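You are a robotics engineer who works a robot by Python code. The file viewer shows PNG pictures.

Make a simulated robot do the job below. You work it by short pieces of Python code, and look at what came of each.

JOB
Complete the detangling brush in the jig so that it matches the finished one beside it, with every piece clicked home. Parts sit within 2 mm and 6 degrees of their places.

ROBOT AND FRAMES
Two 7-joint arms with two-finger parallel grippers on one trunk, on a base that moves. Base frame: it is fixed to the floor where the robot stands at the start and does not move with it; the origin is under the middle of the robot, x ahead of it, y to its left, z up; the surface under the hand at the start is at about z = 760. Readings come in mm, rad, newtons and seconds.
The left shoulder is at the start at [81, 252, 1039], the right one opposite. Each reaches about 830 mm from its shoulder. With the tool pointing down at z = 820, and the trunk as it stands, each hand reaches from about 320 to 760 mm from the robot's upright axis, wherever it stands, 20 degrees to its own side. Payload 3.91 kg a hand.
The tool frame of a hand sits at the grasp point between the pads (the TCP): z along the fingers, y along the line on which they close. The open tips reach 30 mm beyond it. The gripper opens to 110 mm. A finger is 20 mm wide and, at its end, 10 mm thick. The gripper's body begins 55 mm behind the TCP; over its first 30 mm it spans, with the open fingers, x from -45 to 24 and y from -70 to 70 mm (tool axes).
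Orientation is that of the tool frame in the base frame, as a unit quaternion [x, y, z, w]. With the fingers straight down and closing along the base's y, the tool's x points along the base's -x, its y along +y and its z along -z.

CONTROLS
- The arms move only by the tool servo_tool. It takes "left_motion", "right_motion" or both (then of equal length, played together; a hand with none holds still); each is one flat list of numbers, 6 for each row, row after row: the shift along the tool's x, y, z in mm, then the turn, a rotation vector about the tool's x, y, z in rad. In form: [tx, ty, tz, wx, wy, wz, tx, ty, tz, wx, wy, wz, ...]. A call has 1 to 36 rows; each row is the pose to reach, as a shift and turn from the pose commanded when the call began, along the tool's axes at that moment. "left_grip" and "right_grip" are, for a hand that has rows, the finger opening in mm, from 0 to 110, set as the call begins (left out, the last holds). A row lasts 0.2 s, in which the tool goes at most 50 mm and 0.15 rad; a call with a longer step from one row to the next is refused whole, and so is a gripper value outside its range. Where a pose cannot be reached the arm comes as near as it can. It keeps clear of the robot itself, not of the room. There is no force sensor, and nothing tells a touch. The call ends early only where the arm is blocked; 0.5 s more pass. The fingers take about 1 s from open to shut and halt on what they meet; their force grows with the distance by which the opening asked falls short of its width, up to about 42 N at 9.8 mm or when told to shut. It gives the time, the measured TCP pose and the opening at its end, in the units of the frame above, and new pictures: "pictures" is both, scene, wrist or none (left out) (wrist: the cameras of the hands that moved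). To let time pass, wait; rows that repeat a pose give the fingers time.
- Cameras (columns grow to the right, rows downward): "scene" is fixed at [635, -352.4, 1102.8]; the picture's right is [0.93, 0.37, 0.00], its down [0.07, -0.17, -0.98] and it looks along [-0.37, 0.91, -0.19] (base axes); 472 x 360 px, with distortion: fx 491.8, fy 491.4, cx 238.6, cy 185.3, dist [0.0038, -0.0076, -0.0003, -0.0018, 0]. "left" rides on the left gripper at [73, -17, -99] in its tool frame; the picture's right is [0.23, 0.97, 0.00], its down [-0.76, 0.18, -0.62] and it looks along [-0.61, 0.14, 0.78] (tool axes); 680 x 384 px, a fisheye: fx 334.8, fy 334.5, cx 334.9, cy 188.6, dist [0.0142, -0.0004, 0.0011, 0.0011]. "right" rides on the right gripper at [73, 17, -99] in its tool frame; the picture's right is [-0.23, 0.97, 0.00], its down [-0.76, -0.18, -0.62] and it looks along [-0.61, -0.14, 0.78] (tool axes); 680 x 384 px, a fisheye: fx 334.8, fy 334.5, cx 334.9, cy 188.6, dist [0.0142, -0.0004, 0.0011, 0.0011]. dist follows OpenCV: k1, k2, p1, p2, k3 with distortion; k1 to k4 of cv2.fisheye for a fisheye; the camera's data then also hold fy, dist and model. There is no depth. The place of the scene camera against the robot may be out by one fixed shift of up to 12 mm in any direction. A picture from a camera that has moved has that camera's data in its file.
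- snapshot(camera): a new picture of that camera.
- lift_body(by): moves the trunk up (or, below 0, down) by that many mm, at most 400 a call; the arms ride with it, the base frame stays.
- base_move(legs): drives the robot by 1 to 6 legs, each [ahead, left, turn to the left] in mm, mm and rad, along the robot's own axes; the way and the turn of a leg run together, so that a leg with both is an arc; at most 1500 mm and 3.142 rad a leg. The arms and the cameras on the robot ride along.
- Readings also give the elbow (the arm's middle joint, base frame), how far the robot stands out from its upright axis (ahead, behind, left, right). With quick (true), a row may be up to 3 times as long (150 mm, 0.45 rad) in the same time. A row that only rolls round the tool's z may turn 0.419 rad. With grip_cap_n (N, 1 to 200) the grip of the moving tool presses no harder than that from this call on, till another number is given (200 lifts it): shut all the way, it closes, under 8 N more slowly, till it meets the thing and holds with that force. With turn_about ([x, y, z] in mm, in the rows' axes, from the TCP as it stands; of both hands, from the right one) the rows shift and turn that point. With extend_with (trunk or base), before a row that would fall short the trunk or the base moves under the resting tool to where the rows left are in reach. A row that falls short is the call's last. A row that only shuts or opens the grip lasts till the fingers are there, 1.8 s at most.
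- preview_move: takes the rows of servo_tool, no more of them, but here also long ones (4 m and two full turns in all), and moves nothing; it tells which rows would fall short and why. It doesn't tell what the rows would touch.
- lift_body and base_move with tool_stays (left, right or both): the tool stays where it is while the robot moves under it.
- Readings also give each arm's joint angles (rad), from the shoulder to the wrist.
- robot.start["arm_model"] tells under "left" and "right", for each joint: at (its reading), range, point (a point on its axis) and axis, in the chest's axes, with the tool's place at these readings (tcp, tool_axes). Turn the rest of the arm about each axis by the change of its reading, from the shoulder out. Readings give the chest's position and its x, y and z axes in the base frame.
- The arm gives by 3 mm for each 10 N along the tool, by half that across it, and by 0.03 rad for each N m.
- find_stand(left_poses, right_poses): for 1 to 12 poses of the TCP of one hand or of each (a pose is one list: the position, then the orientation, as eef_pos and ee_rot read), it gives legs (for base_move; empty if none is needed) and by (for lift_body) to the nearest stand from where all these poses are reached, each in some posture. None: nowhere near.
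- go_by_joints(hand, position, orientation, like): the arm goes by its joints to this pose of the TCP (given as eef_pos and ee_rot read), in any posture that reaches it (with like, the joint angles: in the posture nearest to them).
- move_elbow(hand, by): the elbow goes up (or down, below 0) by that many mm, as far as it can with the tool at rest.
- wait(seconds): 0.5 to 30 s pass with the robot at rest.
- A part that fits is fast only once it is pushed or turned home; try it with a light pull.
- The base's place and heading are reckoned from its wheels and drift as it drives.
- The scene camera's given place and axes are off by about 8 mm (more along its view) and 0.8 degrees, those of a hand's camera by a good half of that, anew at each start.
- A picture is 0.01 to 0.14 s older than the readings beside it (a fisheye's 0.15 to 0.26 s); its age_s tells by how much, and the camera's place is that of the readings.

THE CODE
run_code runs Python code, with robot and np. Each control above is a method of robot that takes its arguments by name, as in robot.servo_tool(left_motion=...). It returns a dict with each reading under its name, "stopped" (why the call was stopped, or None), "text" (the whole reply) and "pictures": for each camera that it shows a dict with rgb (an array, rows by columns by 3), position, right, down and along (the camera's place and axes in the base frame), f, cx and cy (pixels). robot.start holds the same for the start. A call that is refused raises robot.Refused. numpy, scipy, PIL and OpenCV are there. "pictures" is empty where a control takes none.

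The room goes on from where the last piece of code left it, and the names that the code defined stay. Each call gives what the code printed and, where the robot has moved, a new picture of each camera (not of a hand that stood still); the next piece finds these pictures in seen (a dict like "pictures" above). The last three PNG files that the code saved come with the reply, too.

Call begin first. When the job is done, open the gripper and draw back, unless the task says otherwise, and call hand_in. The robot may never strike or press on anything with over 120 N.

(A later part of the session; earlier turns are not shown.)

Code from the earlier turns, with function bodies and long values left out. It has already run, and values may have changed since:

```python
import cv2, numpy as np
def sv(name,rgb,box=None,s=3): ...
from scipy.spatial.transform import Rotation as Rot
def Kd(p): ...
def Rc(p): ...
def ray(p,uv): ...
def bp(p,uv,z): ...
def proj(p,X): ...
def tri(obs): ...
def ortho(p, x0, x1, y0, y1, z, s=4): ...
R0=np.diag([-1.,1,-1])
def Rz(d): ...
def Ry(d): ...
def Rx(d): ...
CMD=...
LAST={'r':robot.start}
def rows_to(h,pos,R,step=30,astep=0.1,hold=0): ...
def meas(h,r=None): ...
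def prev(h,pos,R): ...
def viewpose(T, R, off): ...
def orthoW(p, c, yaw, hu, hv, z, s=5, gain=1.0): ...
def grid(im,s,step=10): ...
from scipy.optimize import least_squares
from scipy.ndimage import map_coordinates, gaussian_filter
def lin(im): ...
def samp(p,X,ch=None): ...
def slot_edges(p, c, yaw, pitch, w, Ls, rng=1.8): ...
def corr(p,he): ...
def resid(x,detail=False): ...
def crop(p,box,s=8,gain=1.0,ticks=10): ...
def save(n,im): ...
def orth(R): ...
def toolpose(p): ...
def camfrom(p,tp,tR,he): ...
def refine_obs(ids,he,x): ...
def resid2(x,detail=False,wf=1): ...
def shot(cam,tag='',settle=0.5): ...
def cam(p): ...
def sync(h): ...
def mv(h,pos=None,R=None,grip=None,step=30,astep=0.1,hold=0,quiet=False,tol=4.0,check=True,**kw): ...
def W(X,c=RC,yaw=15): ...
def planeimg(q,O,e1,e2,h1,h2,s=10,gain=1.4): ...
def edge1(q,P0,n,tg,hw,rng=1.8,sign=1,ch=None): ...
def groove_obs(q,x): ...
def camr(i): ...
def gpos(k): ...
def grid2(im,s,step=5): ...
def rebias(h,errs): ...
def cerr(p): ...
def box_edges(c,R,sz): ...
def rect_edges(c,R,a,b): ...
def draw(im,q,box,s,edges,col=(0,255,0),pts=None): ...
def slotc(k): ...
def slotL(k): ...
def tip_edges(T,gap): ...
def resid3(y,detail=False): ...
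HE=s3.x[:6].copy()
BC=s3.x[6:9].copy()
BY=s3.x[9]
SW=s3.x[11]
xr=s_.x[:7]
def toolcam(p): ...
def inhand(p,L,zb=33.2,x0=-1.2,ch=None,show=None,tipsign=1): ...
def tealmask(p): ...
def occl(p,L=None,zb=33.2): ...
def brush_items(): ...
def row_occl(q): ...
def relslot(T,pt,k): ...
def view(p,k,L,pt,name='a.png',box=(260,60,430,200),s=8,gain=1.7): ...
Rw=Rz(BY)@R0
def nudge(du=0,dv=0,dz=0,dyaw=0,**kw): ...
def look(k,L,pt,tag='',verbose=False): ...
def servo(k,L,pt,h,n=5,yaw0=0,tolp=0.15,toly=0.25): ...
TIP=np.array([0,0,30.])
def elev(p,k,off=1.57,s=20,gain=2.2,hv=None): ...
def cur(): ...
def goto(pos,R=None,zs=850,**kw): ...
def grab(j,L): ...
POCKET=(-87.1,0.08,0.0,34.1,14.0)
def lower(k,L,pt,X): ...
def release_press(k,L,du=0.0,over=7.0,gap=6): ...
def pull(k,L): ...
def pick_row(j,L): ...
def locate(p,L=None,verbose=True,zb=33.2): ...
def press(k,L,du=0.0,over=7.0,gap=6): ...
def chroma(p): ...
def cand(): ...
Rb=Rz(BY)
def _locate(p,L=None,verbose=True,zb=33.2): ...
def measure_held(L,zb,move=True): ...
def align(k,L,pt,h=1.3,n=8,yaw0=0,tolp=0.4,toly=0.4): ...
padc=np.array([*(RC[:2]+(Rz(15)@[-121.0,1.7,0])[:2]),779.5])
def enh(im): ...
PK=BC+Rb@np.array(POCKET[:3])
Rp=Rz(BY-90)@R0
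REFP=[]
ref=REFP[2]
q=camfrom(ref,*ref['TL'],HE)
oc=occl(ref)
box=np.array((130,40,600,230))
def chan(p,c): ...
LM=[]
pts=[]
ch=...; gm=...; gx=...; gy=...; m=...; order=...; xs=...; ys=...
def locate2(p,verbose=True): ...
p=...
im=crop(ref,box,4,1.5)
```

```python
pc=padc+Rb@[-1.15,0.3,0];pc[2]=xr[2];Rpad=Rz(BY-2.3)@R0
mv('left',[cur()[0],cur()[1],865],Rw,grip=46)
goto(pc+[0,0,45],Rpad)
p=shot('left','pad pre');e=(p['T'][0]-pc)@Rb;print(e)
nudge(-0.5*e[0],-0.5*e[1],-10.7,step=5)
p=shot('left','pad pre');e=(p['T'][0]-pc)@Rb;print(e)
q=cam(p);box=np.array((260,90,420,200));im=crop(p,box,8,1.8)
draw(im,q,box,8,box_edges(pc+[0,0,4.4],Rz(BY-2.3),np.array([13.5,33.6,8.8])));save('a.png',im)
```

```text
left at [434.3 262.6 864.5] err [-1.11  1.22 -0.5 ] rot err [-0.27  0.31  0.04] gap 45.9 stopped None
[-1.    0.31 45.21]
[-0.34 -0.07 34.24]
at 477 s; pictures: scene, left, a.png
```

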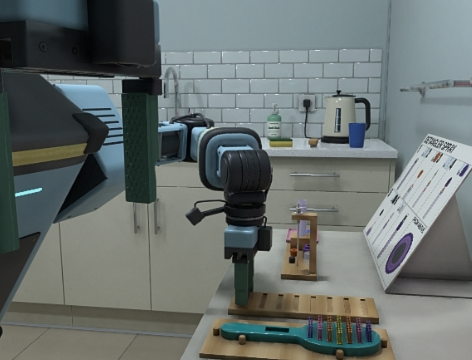

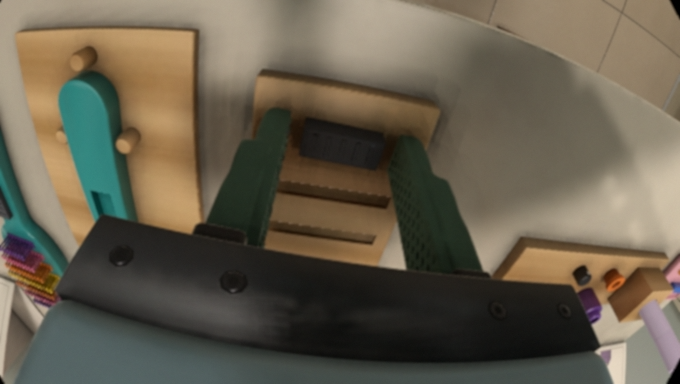

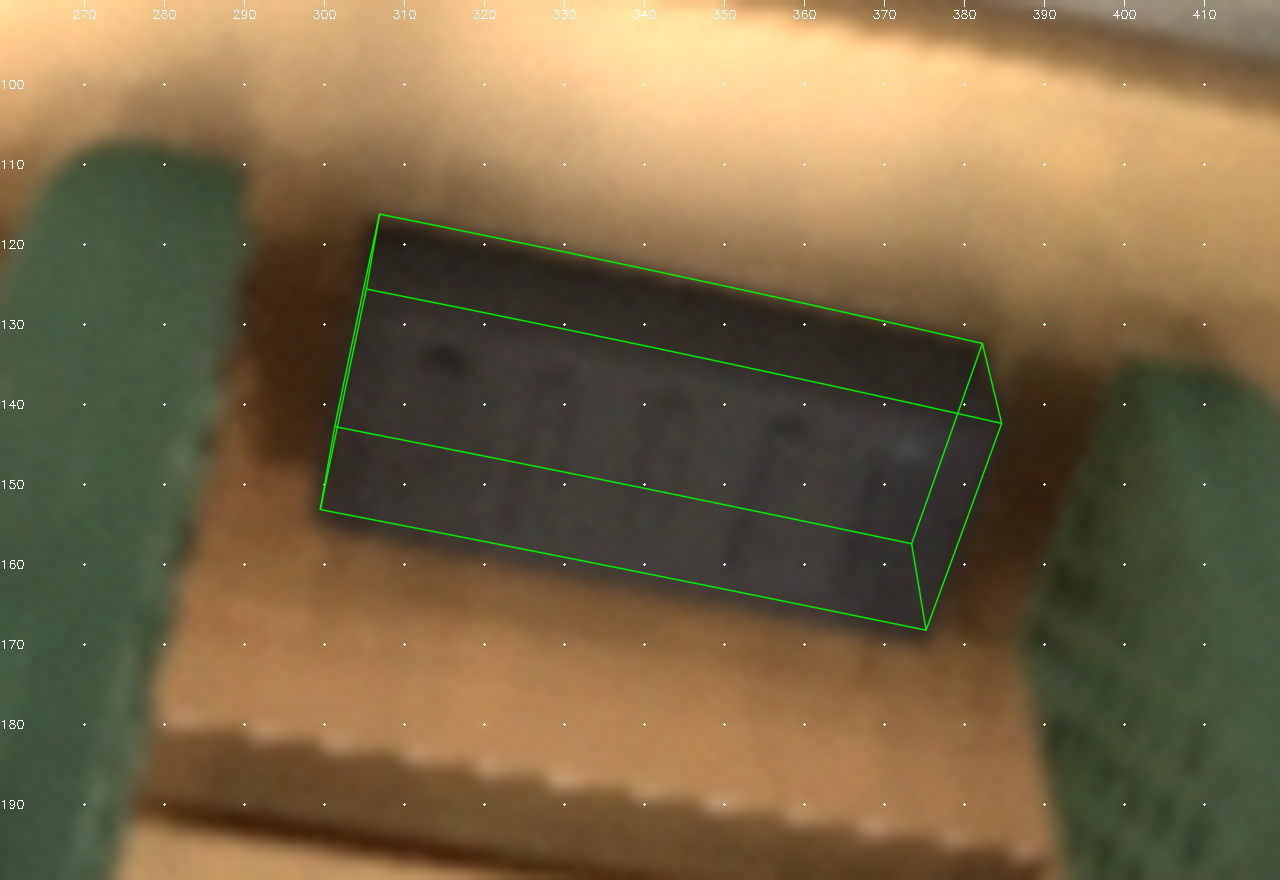

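```python
mv('left',grip=25,hold=5,grip_cap_n=25);p=shot('left','pad grip');zb=0.5*(p['T'][0][2]-pc[2]+34.1);print(zb)
nudge(0,0,9,step=3);nudge(0,0,40,step=15)
mv('left',[600,300,850],Rw,quiet=True);p=shot('left','pad held');q=toolcam(p)
ex=np.array([1.,0,0]);ey=np.array([0,1.,0]);ch=p['rgb'][:,:,0].astype(float)
F=np.array([edge1(q,np.array([6.4,y,zb]),ex,ey,1.5,2.5,1,ch)[0] for y in np.linspace(-12,12,9)]);cf=np.polyfit(F[:,1],F[:,0],1)
B=np.array([edge1(q,np.array([-7,y,zb-8.8]),-ex,ey,1.5,2.5,1,ch)[0] for y in np.linspace(-12,12,9)]);cb=np.polyfit(B[:,1],B[:,0],1)
print(cf[1],np.degrees(cf[0]),cb[1],np.degrees(cb[0]),p['gap'])
PT=np.array([(cf[1]+cb[1])/2,-0.2,zb]);sl=np.degrees(cf[0]+cb[0])/2
im=crop(p,box,8,1.8);draw(im,q,box,8,box_edges(PT-[0,0,4.4],np.eye(3),np.array([13.5,33.6,8.8])));save('a.png',im)
```

```text
left at [343.6 364.9 804.8] err [-0.42  0.59 -0.39] rot err [-0.14  0.22 -0.09] gap 32.9 stopped None
34.16853409593885
6.266666666666659 0.1750704374010841 -8.149999999999988 0.04774648292757337 32.9
at 484 s; pictures: scene, left, a.png
```

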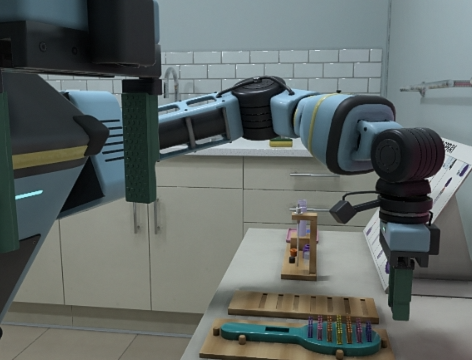

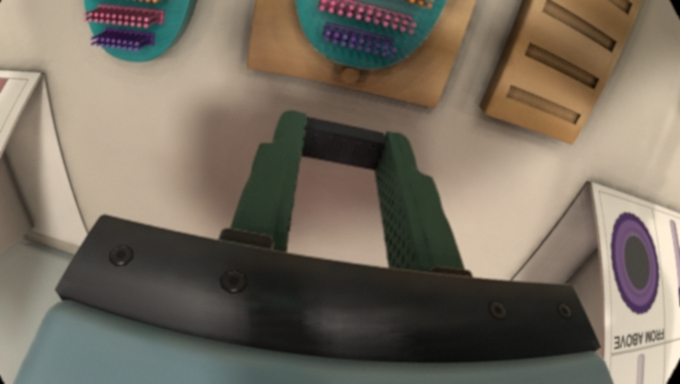

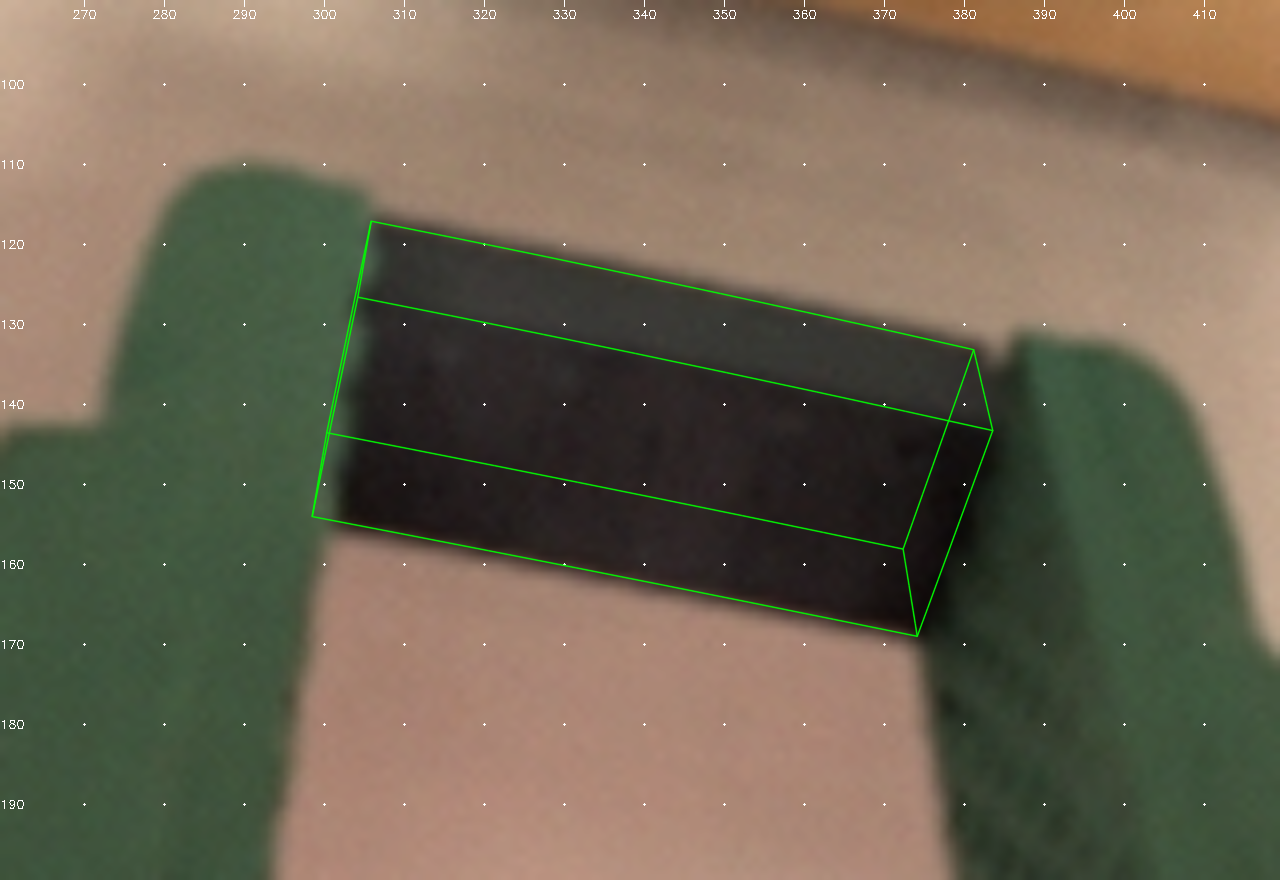

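```python
PT=np.array([-0.75,-0.15,zb])
def relpk(T,pt):
    X=(T[0]+T[1]@np.array(pt,float)-PK)@Rb
    return X,np.degrees(Rot.from_matrix(Rb.T@T[1]@R0.T@Rz(90)).as_rotvec())
def look2(pt):
    p=shot('left','pad');T=locate2(p,False);p['TL']=T;X,w=relpk(T,pt);Xc,wc=relpk(CMD['left'],pt)
    print('  seen',X,'ang',w,'| cmd',Xc,'%.2f'%wc[2],'gap',p['gap']);return p,X,w
def align2(pt,h=1.3,n=9,yaw0=0,tolp=0.3,toly=0.35):
    zc=lambda: relpk(CMD['left'],pt)[0][2]
    p,X,w=look2(pt)
    for i in range(n):
        if max(abs(X[0]),abs(X[1]))<tolp and abs(w[2]-yaw0)<toly and abs(zc()-h)<0.3: break
        f=lambda e: 0 if abs(e)<tolp*0.6 else -0.7*e
        nudge(f(X[0]),f(X[1]),h-zc(),-0.7*(w[2]-yaw0) if abs(w[2]-yaw0)>toly*0.8 else 0)
        p,X,w=look2(pt)
    X[2]=0.5*(X[2]+zc());return p,X,w
def view2(p,pt,name='a.png'):
    q=camfrom(p,*p['TL'],HE);box=np.array((260,80,420,190));im=crop(p,box,8,2.5);im2=im.copy()
    draw(im2,q,box,8,rect_edges(PK,Rb,34.1,14))
    if pt is not None: draw(im2,q,box,8,rect_edges(p['TL'][0]+p['TL'][1]@pt,p['TL'][1],13.8,33.6),(255,255,0))
    save(name,cv2.addWeighted(im,.5,im2,.5,0))
goto(PK+[0,0,75],Rw,zs=858)
Rp2=Rz(-0.4)@Rp
mv('left',PK+[0,0,75],Rp2)
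mv('left',PK-Rp2@PT+[0,0,5],Rp2,step=10)
p,X,w=align2(PT,yaw0=-sl);view2(p,PT)
```

```text
left at [435.9 258.7 857.3] err [-1.22 -0.02 -0.6 ] rot err [-0.11  0.23 -0.41] gap 32.9 stopped None
left at [435.6 261.6 819.6] err [-1.49  2.12 -2.47] rot err [-0.11  0.23 -0.41] gap 32.9 stopped None
  seen [-0.89 -0.02  4.72] ang [-0.03  0.31 -0.07] | cmd [0. 0. 5.] -0.40 gap 32.9
  seen [-0.97  0.11  1.11] ang [ 0.    0.35 -0.05] | cmd [ 0.63 -0.    1.3 ] -0.40 gap 32.9
  seen [-0.91  0.08  1.16] ang [-0.    0.35 -0.05] | cmd [ 1.3 -0.   1.3] -0.40 gap 32.9
  seen [ 0.19 -0.71  1.17] ang [ 0.04  0.37 -0.08] | cmd [1.94 0.   1.3 ] -0.40 gap 32.9
  seen [-0.02  0.26  1.14] ang [ 0.03  0.34 -0.05] | cmd [1.81 0.5  1.3 ] -0.40 gap 32.9
at 496 s; pictures: scene, left, a.png
```

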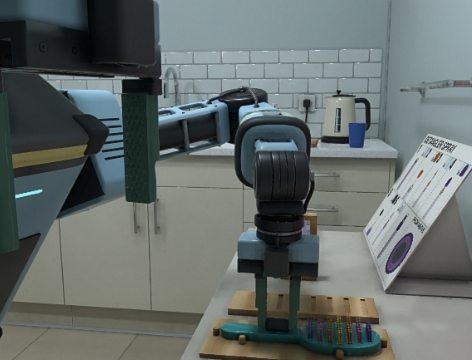

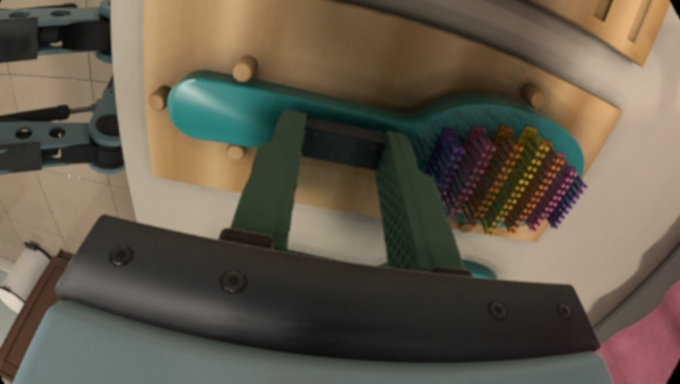

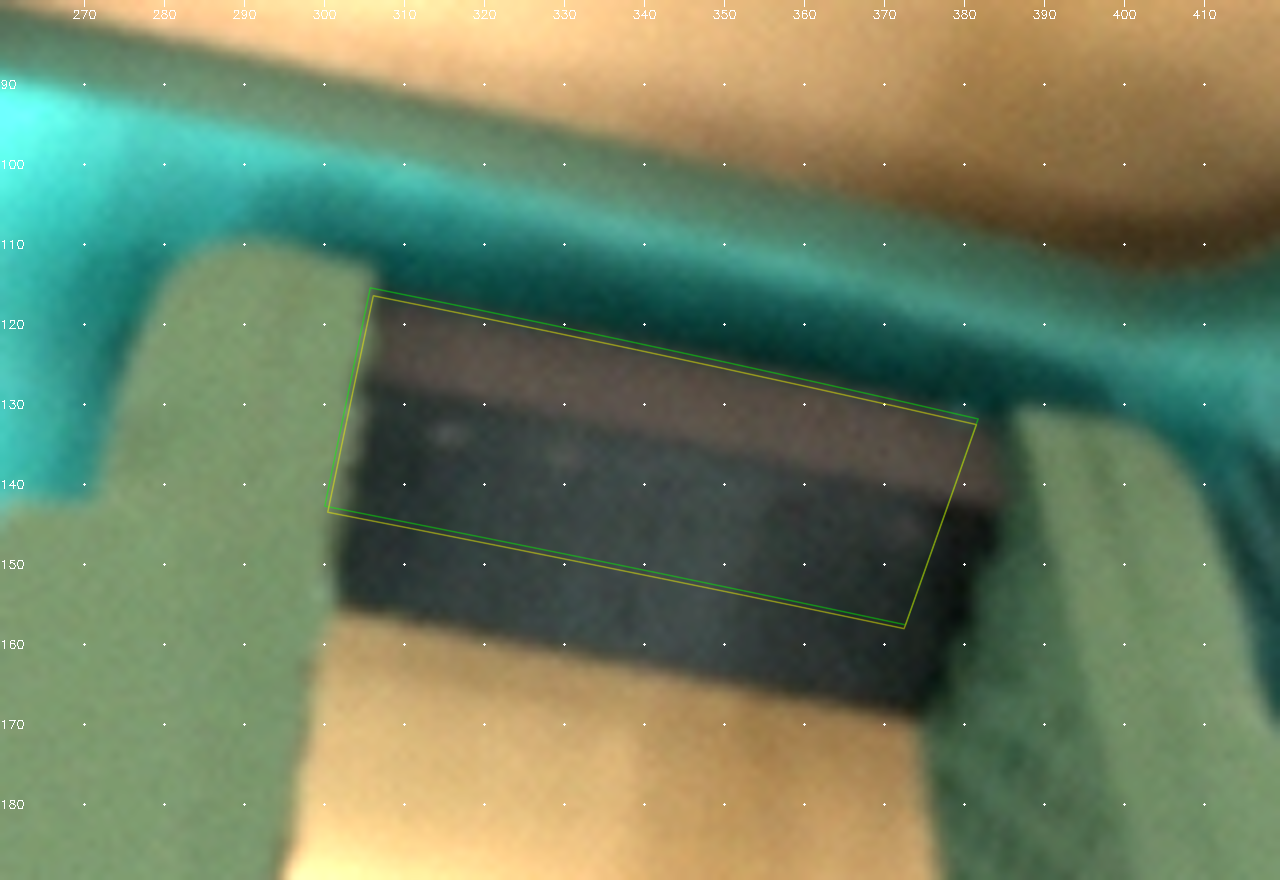

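```python
z=X[2];ok=True
while z>-3.7:
    dz=max(-1.3,-4.0-z);nudge(0,0,dz,tol=6);z+=dz
    p,X,w=look2(PT)
    if X[2]-z>1.2: ok=False;print('BLOCKED');break
view2(p,PT)
```

```text
seen [-0.01  0.23  1.14] ang [ 0.03  0.36 -0.06] | cmd [1.81 0.5  0.  ] -0.40 gap 32.9
BLOCKED
at 496 s; pictures: scene, a.png
```

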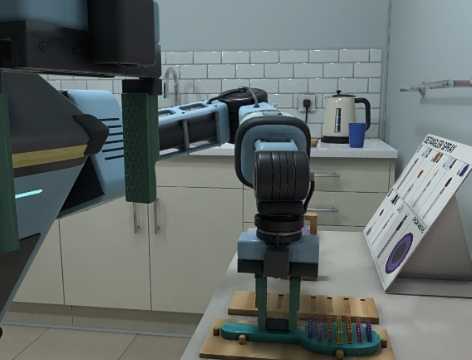

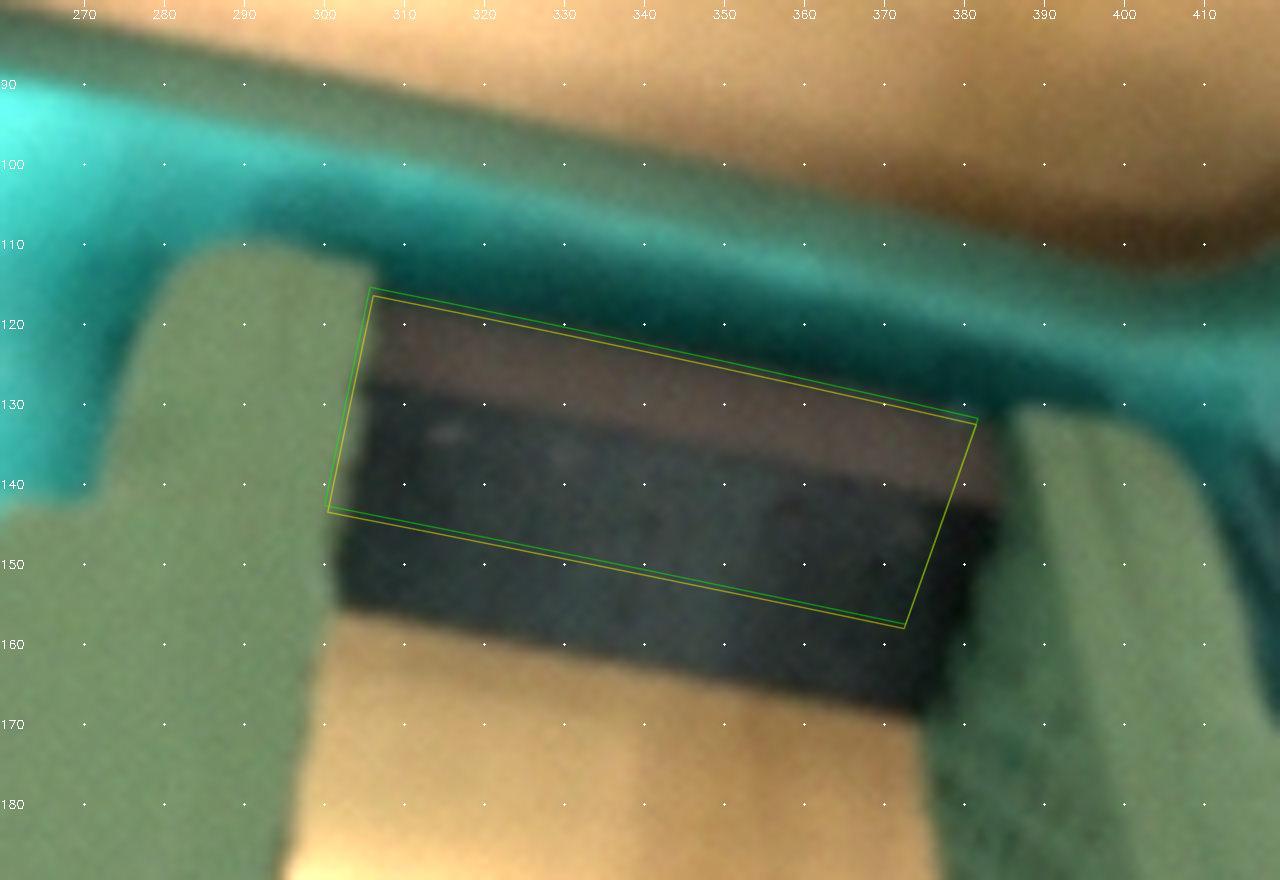

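```python
print(LAST['r']['time_s'],meas('left')[0],cur())
nudge(0,0,-1.5,tol=6);p,X,w=look2(PT);print(LAST['r']['time_s'],meas('left')[0],cur())
view2(p,PT)
```

```text
496.4 [438.4 260.7 818.6] [438.72 260.41 817.07]
  seen [ 0.58  0.38 -1.17] ang [-0.01  0.36 -0.08] | cmd [ 1.81  0.5  -1.5 ] -0.40 gap 32.9
497.4 [437.2 260.8 815.8] [438.72 260.41 815.57]
at 497 s; pictures: scene, a.png
```

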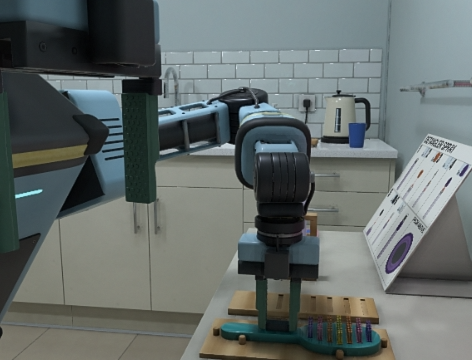

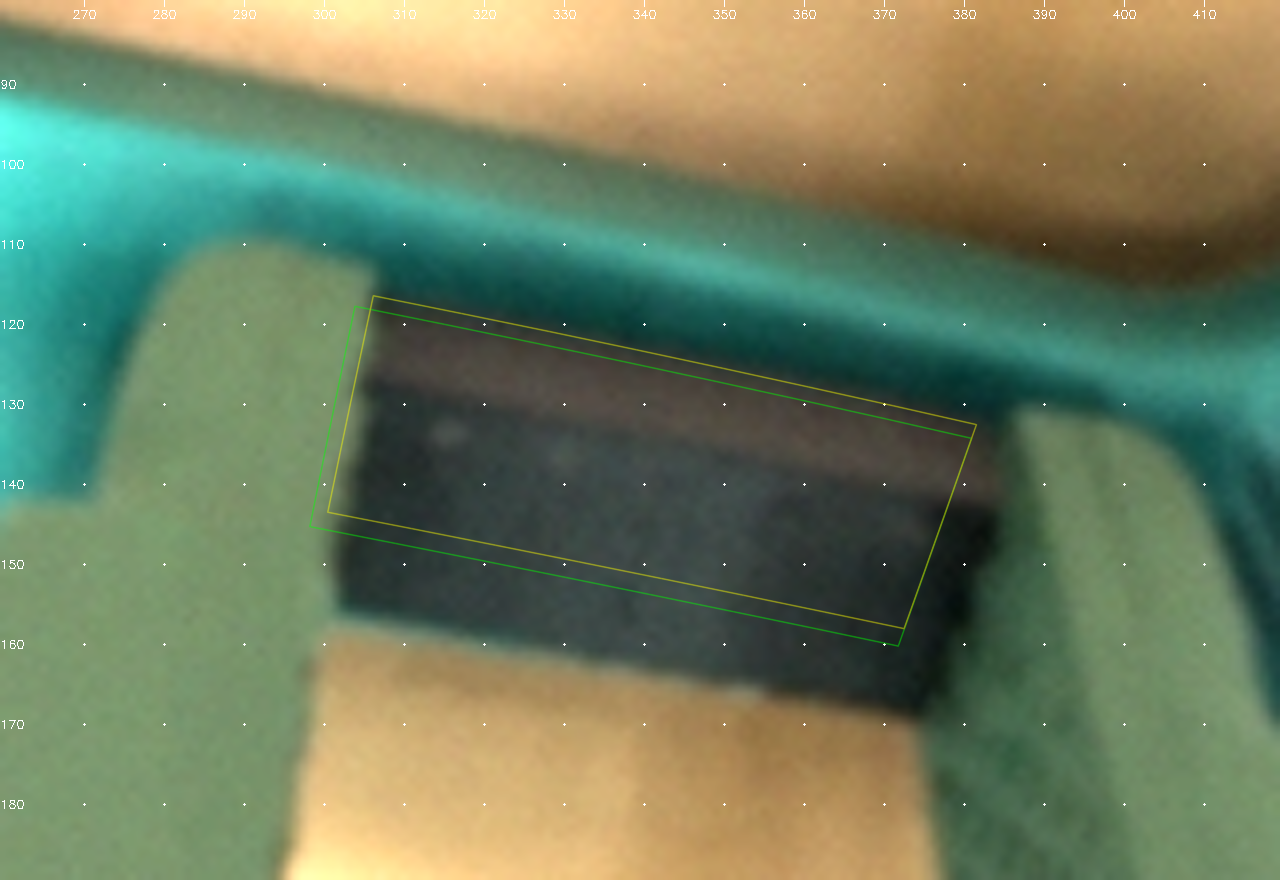

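```python
for i in range(2):
    nudge(0,0,-1.3,tol=6,hold=1);p,X,w=look2(PT)
view2(p,PT)
```

```text
seen [ 0.58  0.33 -1.28] ang [-0.01  0.35 -0.08] | cmd [ 1.81  0.5  -2.8 ] -0.40 gap 32.9
  seen [ 0.58  0.21 -1.37] ang [-0.    0.33 -0.08] | cmd [ 1.81  0.5  -4.1 ] -0.40 gap 32.9
at 499 s; pictures: scene, a.png
```

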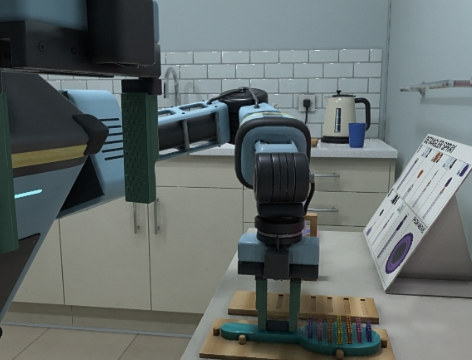

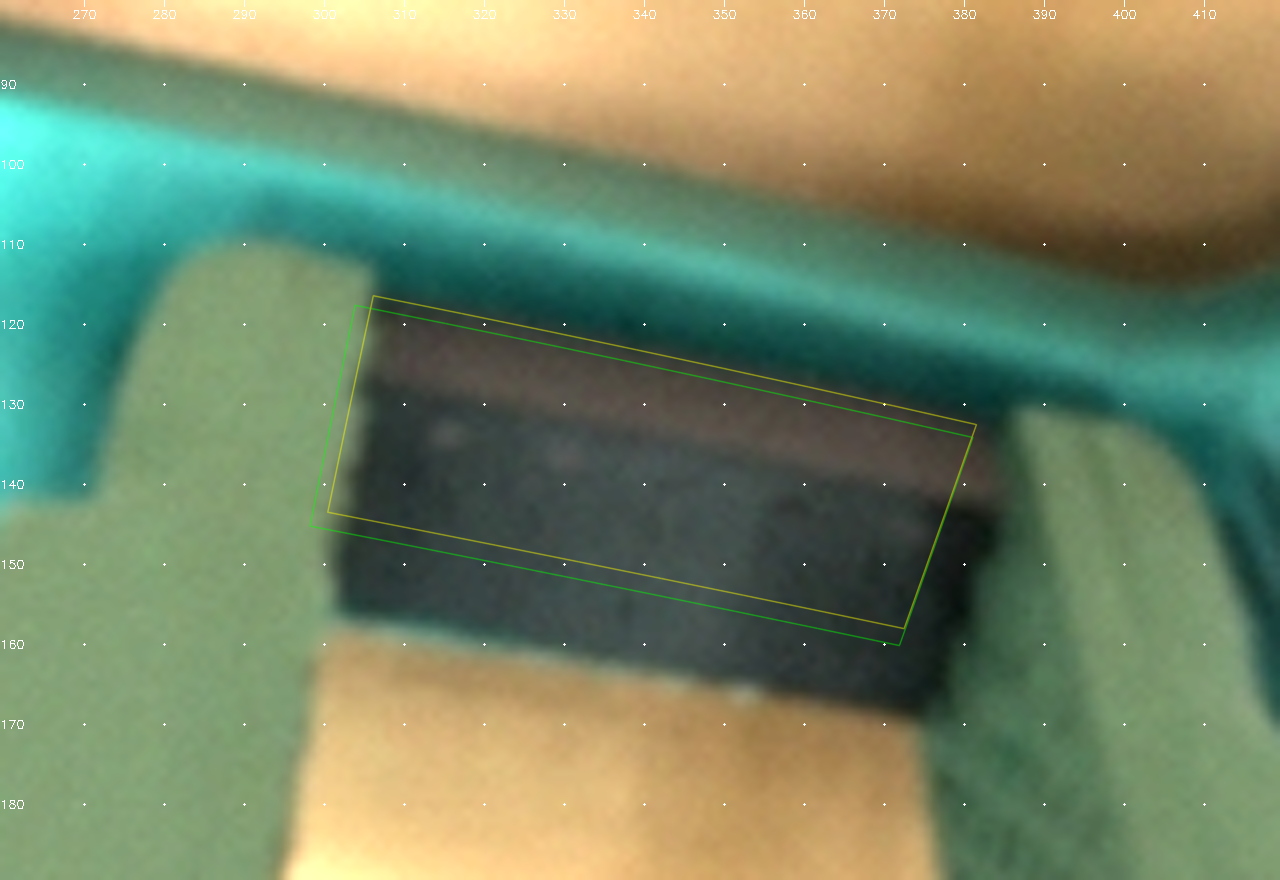

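```python
nudge(0,0,5.0,hold=1);p,X,w=look2(PT)
PT=np.array([-0.2,0.0,33.2])
p,X,w=align2(PT,h=1.5,yaw0=-sl,tolp=0.28)
view2(p,PT)
```

```text
seen [0.48 0.16 1.78] ang [-0.03  0.33 -0.05] | cmd [1.81 0.5  0.9 ] -0.40 gap 32.9
  seen [0.67 0.72 2.72] ang [-0.02  0.34 -0.04] | cmd [1.96 1.05 1.87] -0.40 gap 32.9
  seen [0.68 0.72 2.74] ang [-0.02  0.34 -0.05] | cmd [1.5  0.55 1.5 ] -0.40 gap 32.9
  seen [-0.19 -0.42  2.79] ang [-0.02  0.34 -0.08] | cmd [1.02 0.04 1.5 ] -0.40 gap 32.9
  seen [-0.18 -0.37  2.72] ang [-0.02  0.34 -0.07] | cmd [1.15 0.33 1.5 ] -0.40 gap 32.9
  seen [-0.2  -0.38  2.71] ang [-0.01  0.32 -0.07] | cmd [1.28 0.59 1.5 ] -0.40 gap 32.9
  seen [-0.29  0.59  2.74] ang [-0.01  0.32 -0.05] | cmd [1.42 0.86 1.5 ] -0.40 gap 32.9
  seen [-0.19 -0.41  2.72] ang [-0.    0.31 -0.06] | cmd [1.63 0.44 1.5 ] -0.40 gap 32.9
  seen [-0.19 -0.38  2.69] ang [-0.    0.31 -0.07] | cmd [1.76 0.73 1.5 ] -0.40 gap 32.9
  seen [ 0.85 -0.21  2.72] ang [-0.01  0.37 -0.07] | cmd [1.89 1.   1.5 ] -0.40 gap 32.9
  seen [-0.18 -0.36  2.73] ang [ 0.03  0.35 -0.08] | cmd [1.3  1.14 1.5 ] -0.40 gap 32.9
at 509 s; pictures: scene, left, a.png
```

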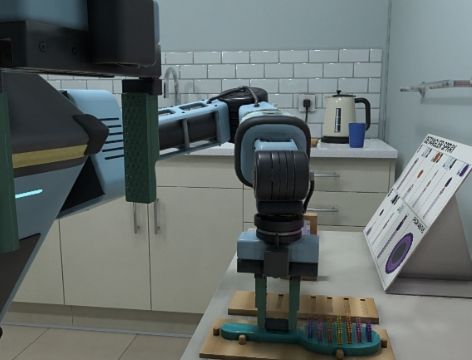

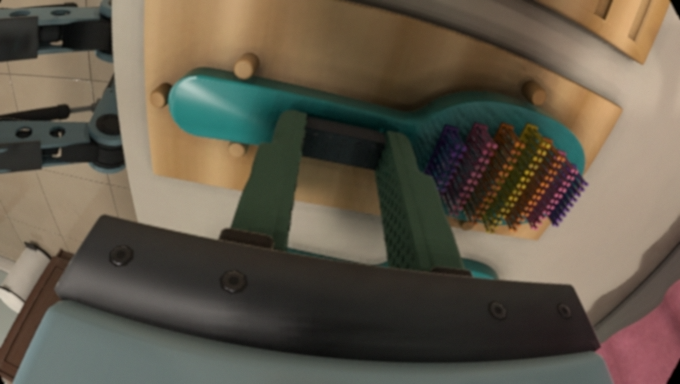

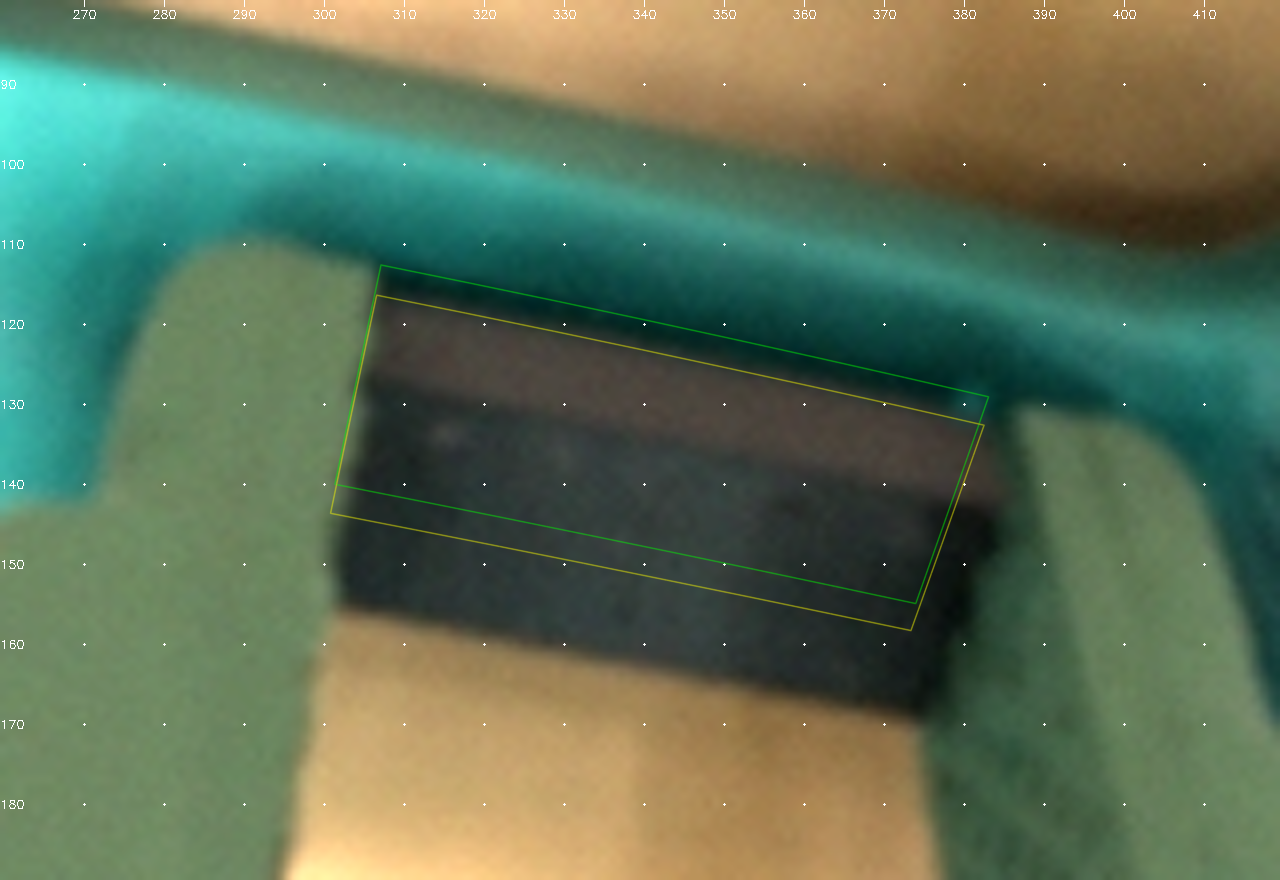

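```python
for i in range(3):
    nudge(0,0,-1.5,tol=6,hold=1);p,X,w=look2(PT)
view2(p,PT)
```

```text
seen [-0.34  0.66  0.71] ang [ 0.03  0.35 -0.05] | cmd [1.3  1.14 0.  ] -0.40 gap 32.9
  seen [-0.33  0.62 -0.2 ] ang [-0.    0.33 -0.07] | cmd [ 1.3   1.14 -1.5 ] -0.40 gap 32.9
  seen [-0.25  0.49 -0.45] ang [-0.04  0.24 -0.04] | cmd [ 1.3   1.14 -3.  ] -0.40 gap 32.9
at 512 s; pictures: scene, left, a.png
```

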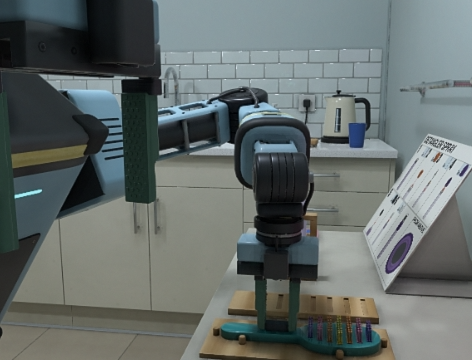

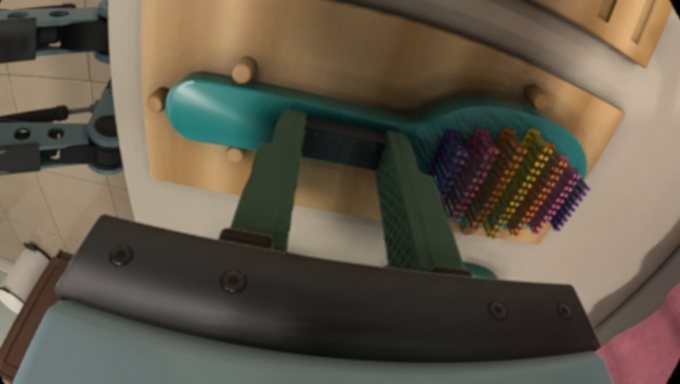

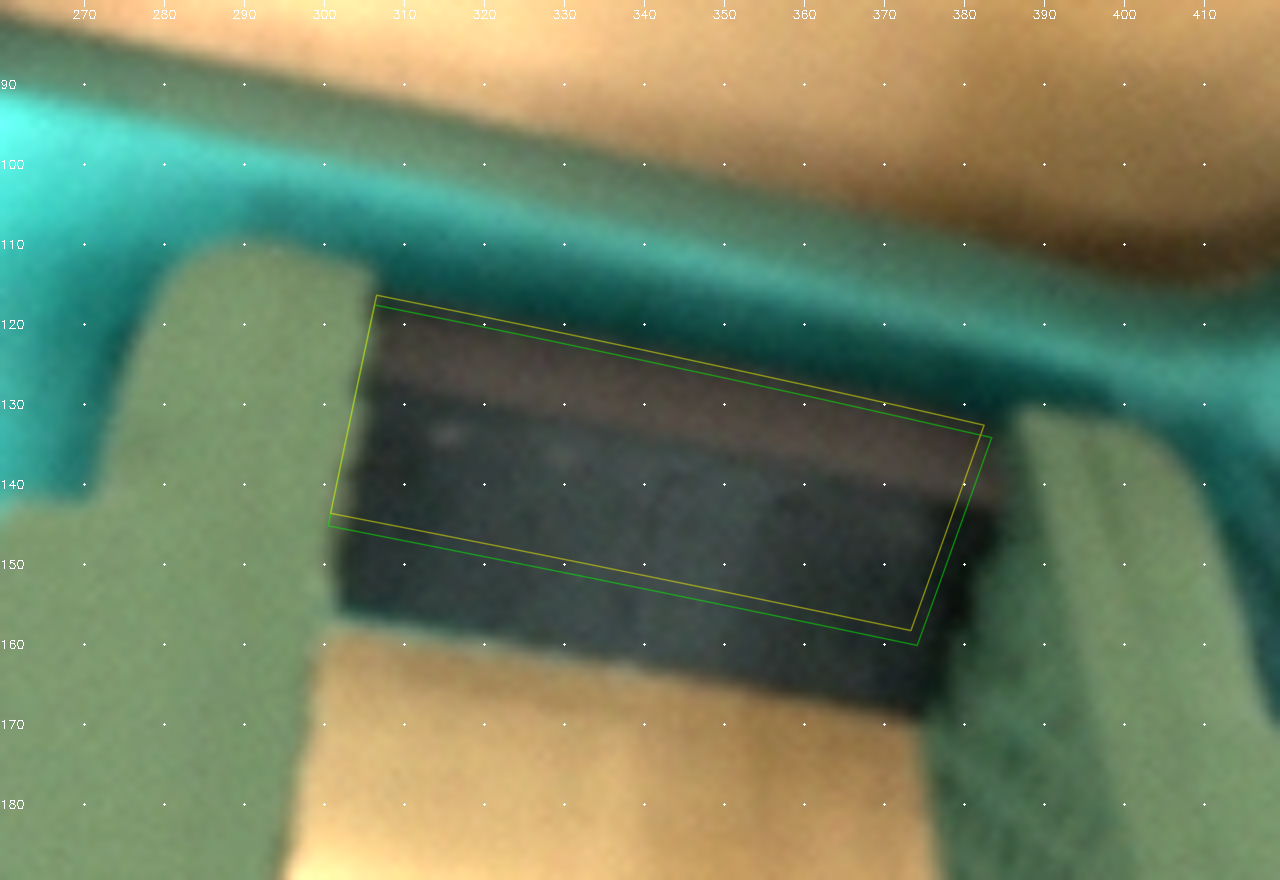

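```python
nudge(0,0,1.8,tol=6,hold=1);p,X,w=look2(PT)
for i in range(3):
    nudge(0,-0.5,0,tol=6,hold=1);p,X,w=look2(PT)
    if X[1]<0.05: break
nudge(0,0,-1.8,tol=6,hold=1);p,X,w=look2(PT)
view2(p,PT)
```

```text
seen [-0.54  1.04 -0.18] ang [ 0.01  0.32 -0.03] | cmd [ 1.3   1.14 -1.2 ] -0.40 gap 32.9
  seen [-0.28 -0.29 -1.07] ang [-0.11  0.31 -0.06] | cmd [ 1.3   0.64 -1.2 ] -0.40 gap 32.9
  seen [-0.23 -0.56 -2.03] ang [-0.12  0.32 -0.06] | cmd [ 1.3   0.64 -3.  ] -0.40 gap 32.9
at 515 s; pictures: scene, a.png
```

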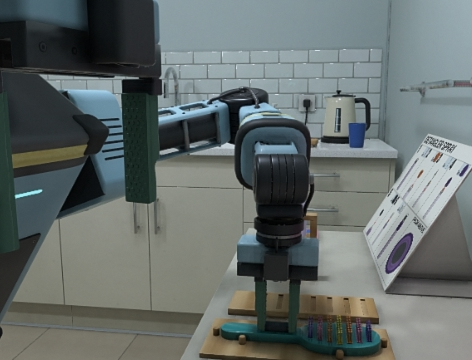

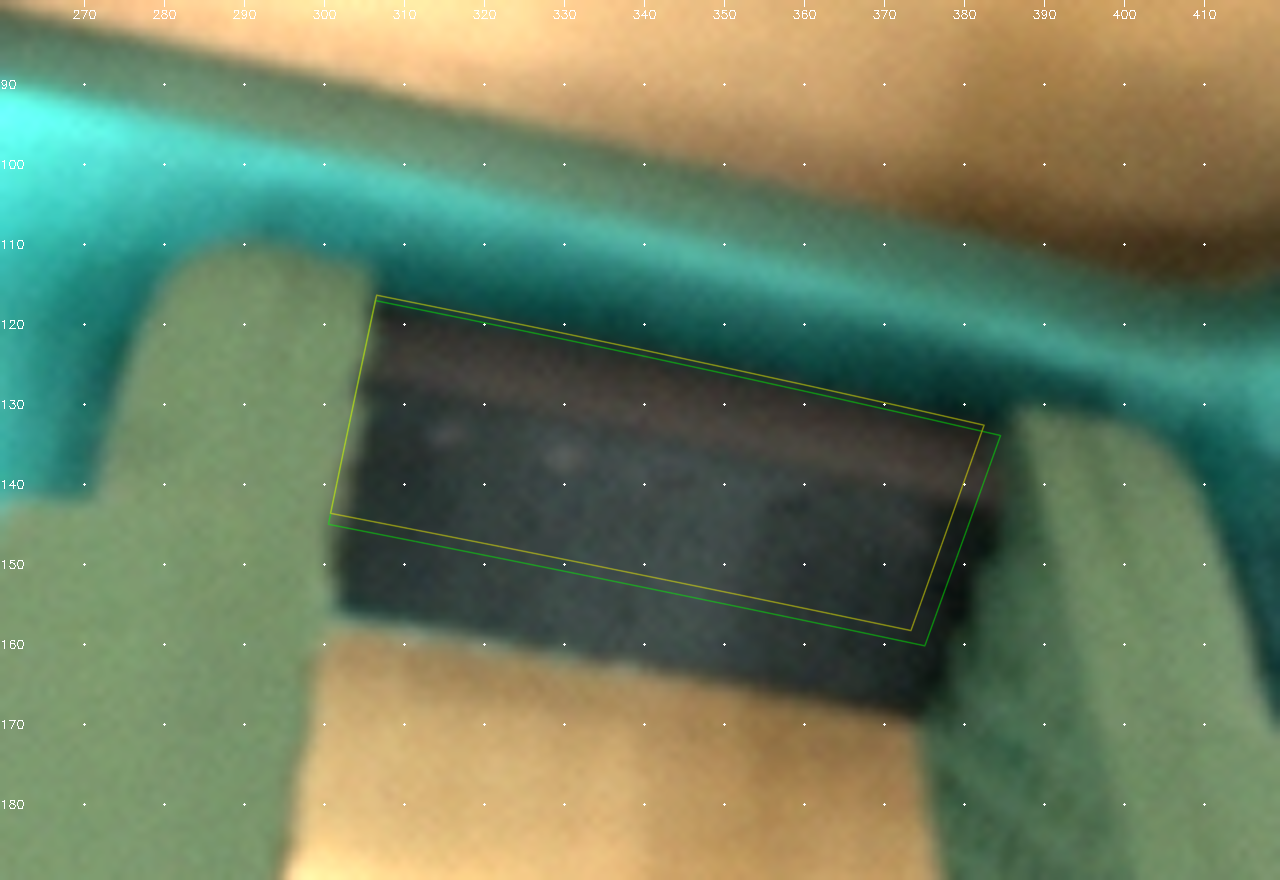

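```python
nudge(0,0,-1.0,tol=6,hold=1);p,X,w=look2(PT)
view2(p,PT,'b.png')
mv('left',grip=40,hold=3,tol=6);p,X,w=look2(PT)
view2(p,None)
```

```text
seen [-0.17 -0.58 -3.13] ang [-0.07  0.39 -0.08] | cmd [ 1.3   0.64 -4.  ] -0.40 gap 32.9
left at [436.5 259.3 812.7] err [-1.67 -0.56  0.6 ] rot err [-0.2   0.3  -0.16] gap 40.0 stopped None
  seen [-0.32  0.35 -3.09] ang [-0.07  0.38 -0.14] | cmd [ 1.3   0.64 -4.  ] -0.40 gap 40.0
at 518 s; pictures: scene, left, b.png, a.png
```

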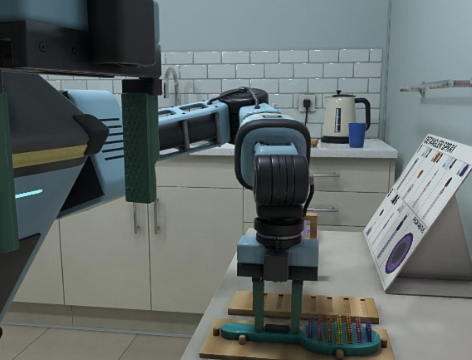

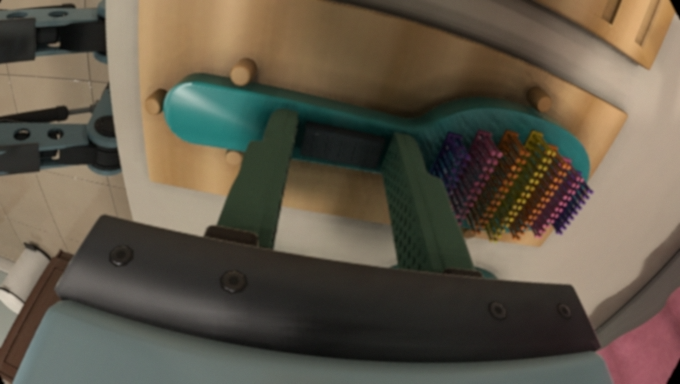

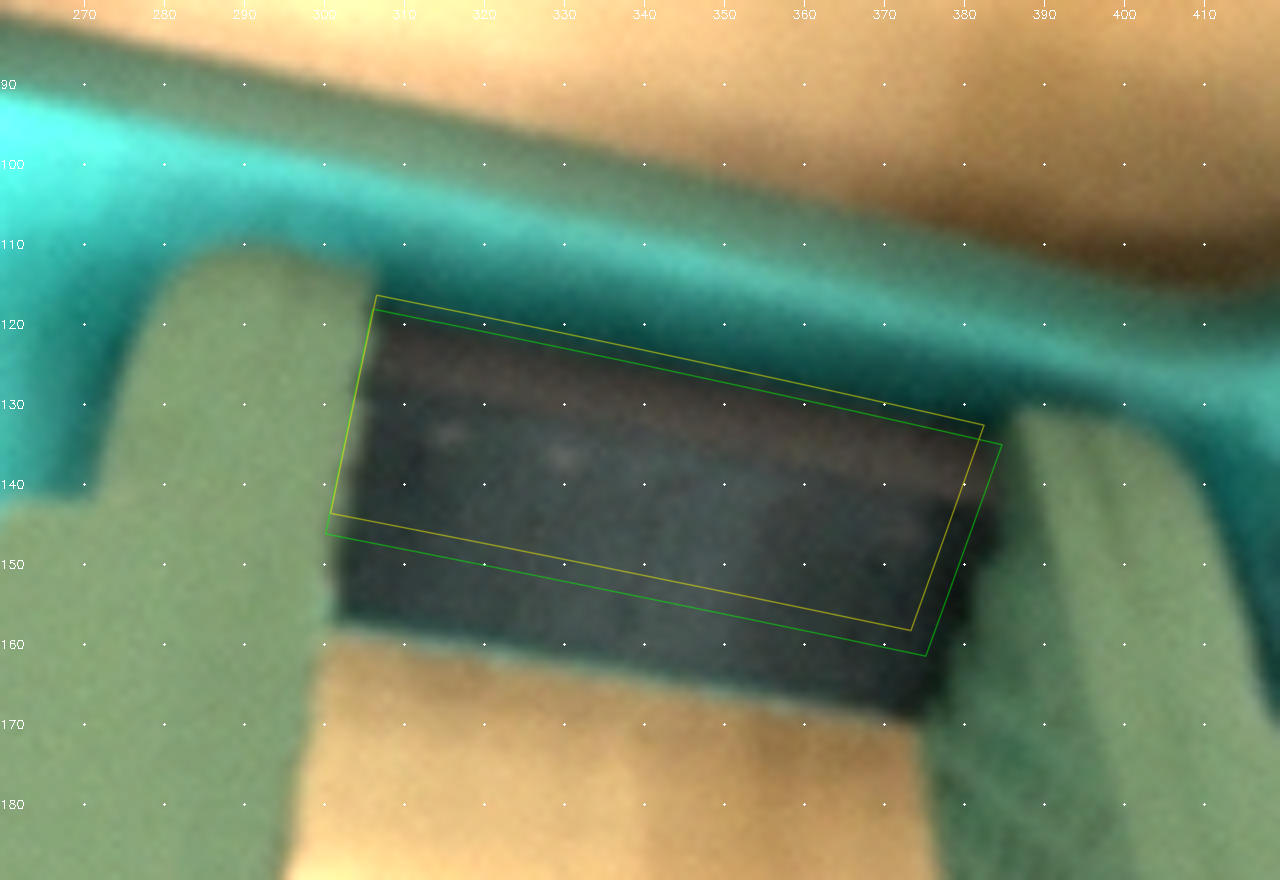

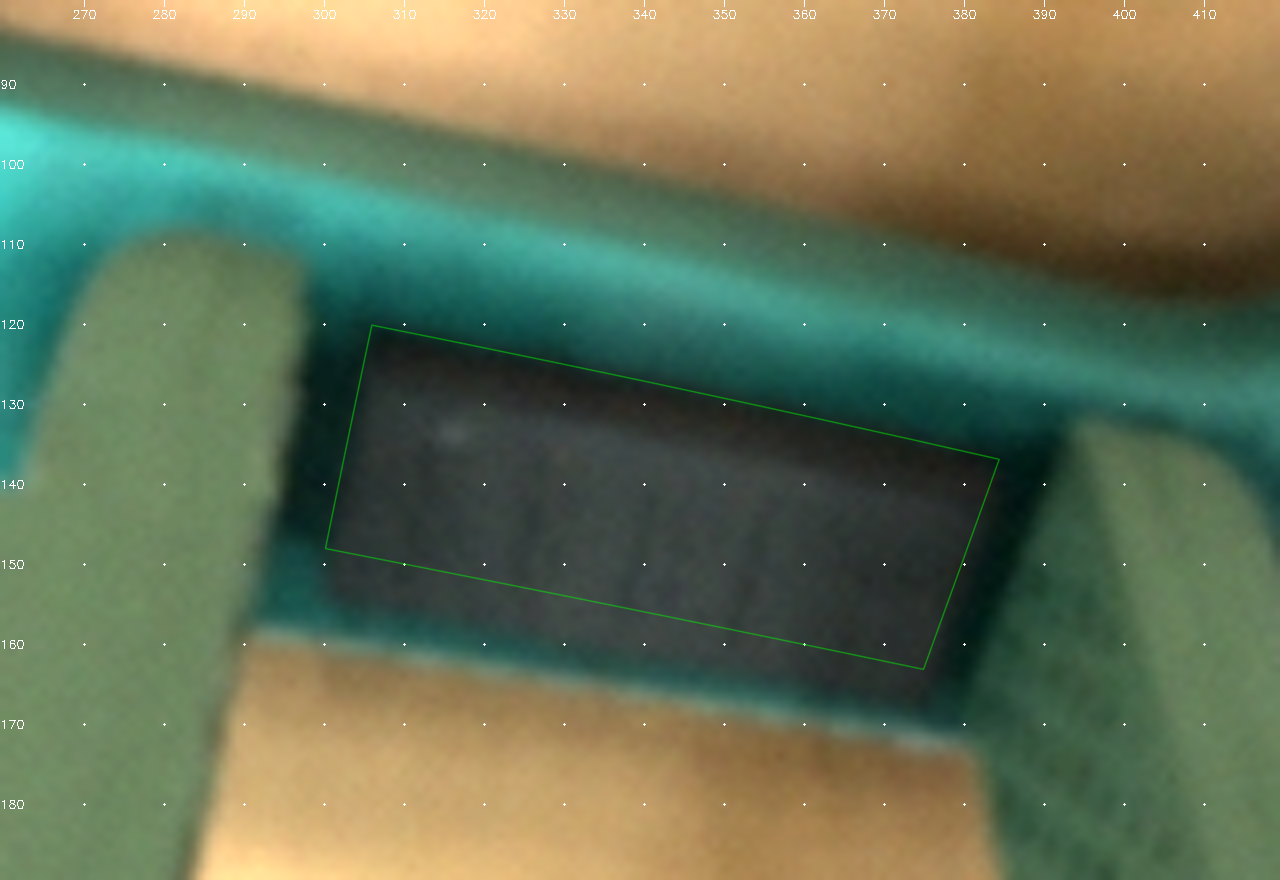

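```python
nudge(0,0,11,step=4);p,X,w=look2(TIP)
mv('left',grip=8,hold=2,quiet=True,grip_cap_n=25)
p,X,w=look2(TIP);z=relpk(CMD['left'],TIP)[0][2]
nudge(-X[0],-X[1],6.5-z);z=6.5;p,X,w=look2(TIP)
for tgt in(3.5,1.5,-0.5,-3.0):
    nudge(0,0,tgt-z,tol=12,step=1,hold=1);z=tgt;p,X,w=look2(TIP)
nudge(0,0,12-z,step=3,tol=6)
mv('left',grip=42,hold=2,quiet=True);p,X,w=look2(TIP);view2(p,None)
```

```text
seen [-0.32  0.68 10.86] ang [-0.07  0.34 -0.15] | cmd [ 1.3   0.84 10.2 ] -0.40 gap 40.0
  seen [-0.34  0.66 10.82] ang [-0.06  0.34 -0.15] | cmd [ 1.3   0.84 10.2 ] -0.40 gap 7.5
  seen [-0.23 -0.36  7.2 ] ang [-0.07  0.27 -0.14] | cmd [1.65 0.18 6.5 ] -0.40 gap 7.5
  seen [-0.13 -0.3   4.76] ang [-0.08  0.36 -0.15] | cmd [1.65 0.18 3.5 ] -0.40 gap 7.8
  seen [ 0.04 -0.18  4.72] ang [-0.02  0.18 -0.13] | cmd [1.65 0.18 1.5 ] -0.40 gap 7.8
  seen [ 0.05 -0.19  4.71] ang [ 0.06  0.17 -0.14] | cmd [ 1.65  0.18 -0.5 ] -0.40 gap 7.8
  seen [ 0.07 -0.18  4.72] ang [ 0.02  0.12 -0.16] | cmd [ 1.65  0.18 -3.  ] -0.40 gap 7.8
  seen [-0.59 -0.04 12.41] ang [-0.06  0.26 -0.17] | cmd [ 1.65  0.18 12.  ] -0.40 gap 41.8
at 531 s; pictures: scene, left, a.png
```

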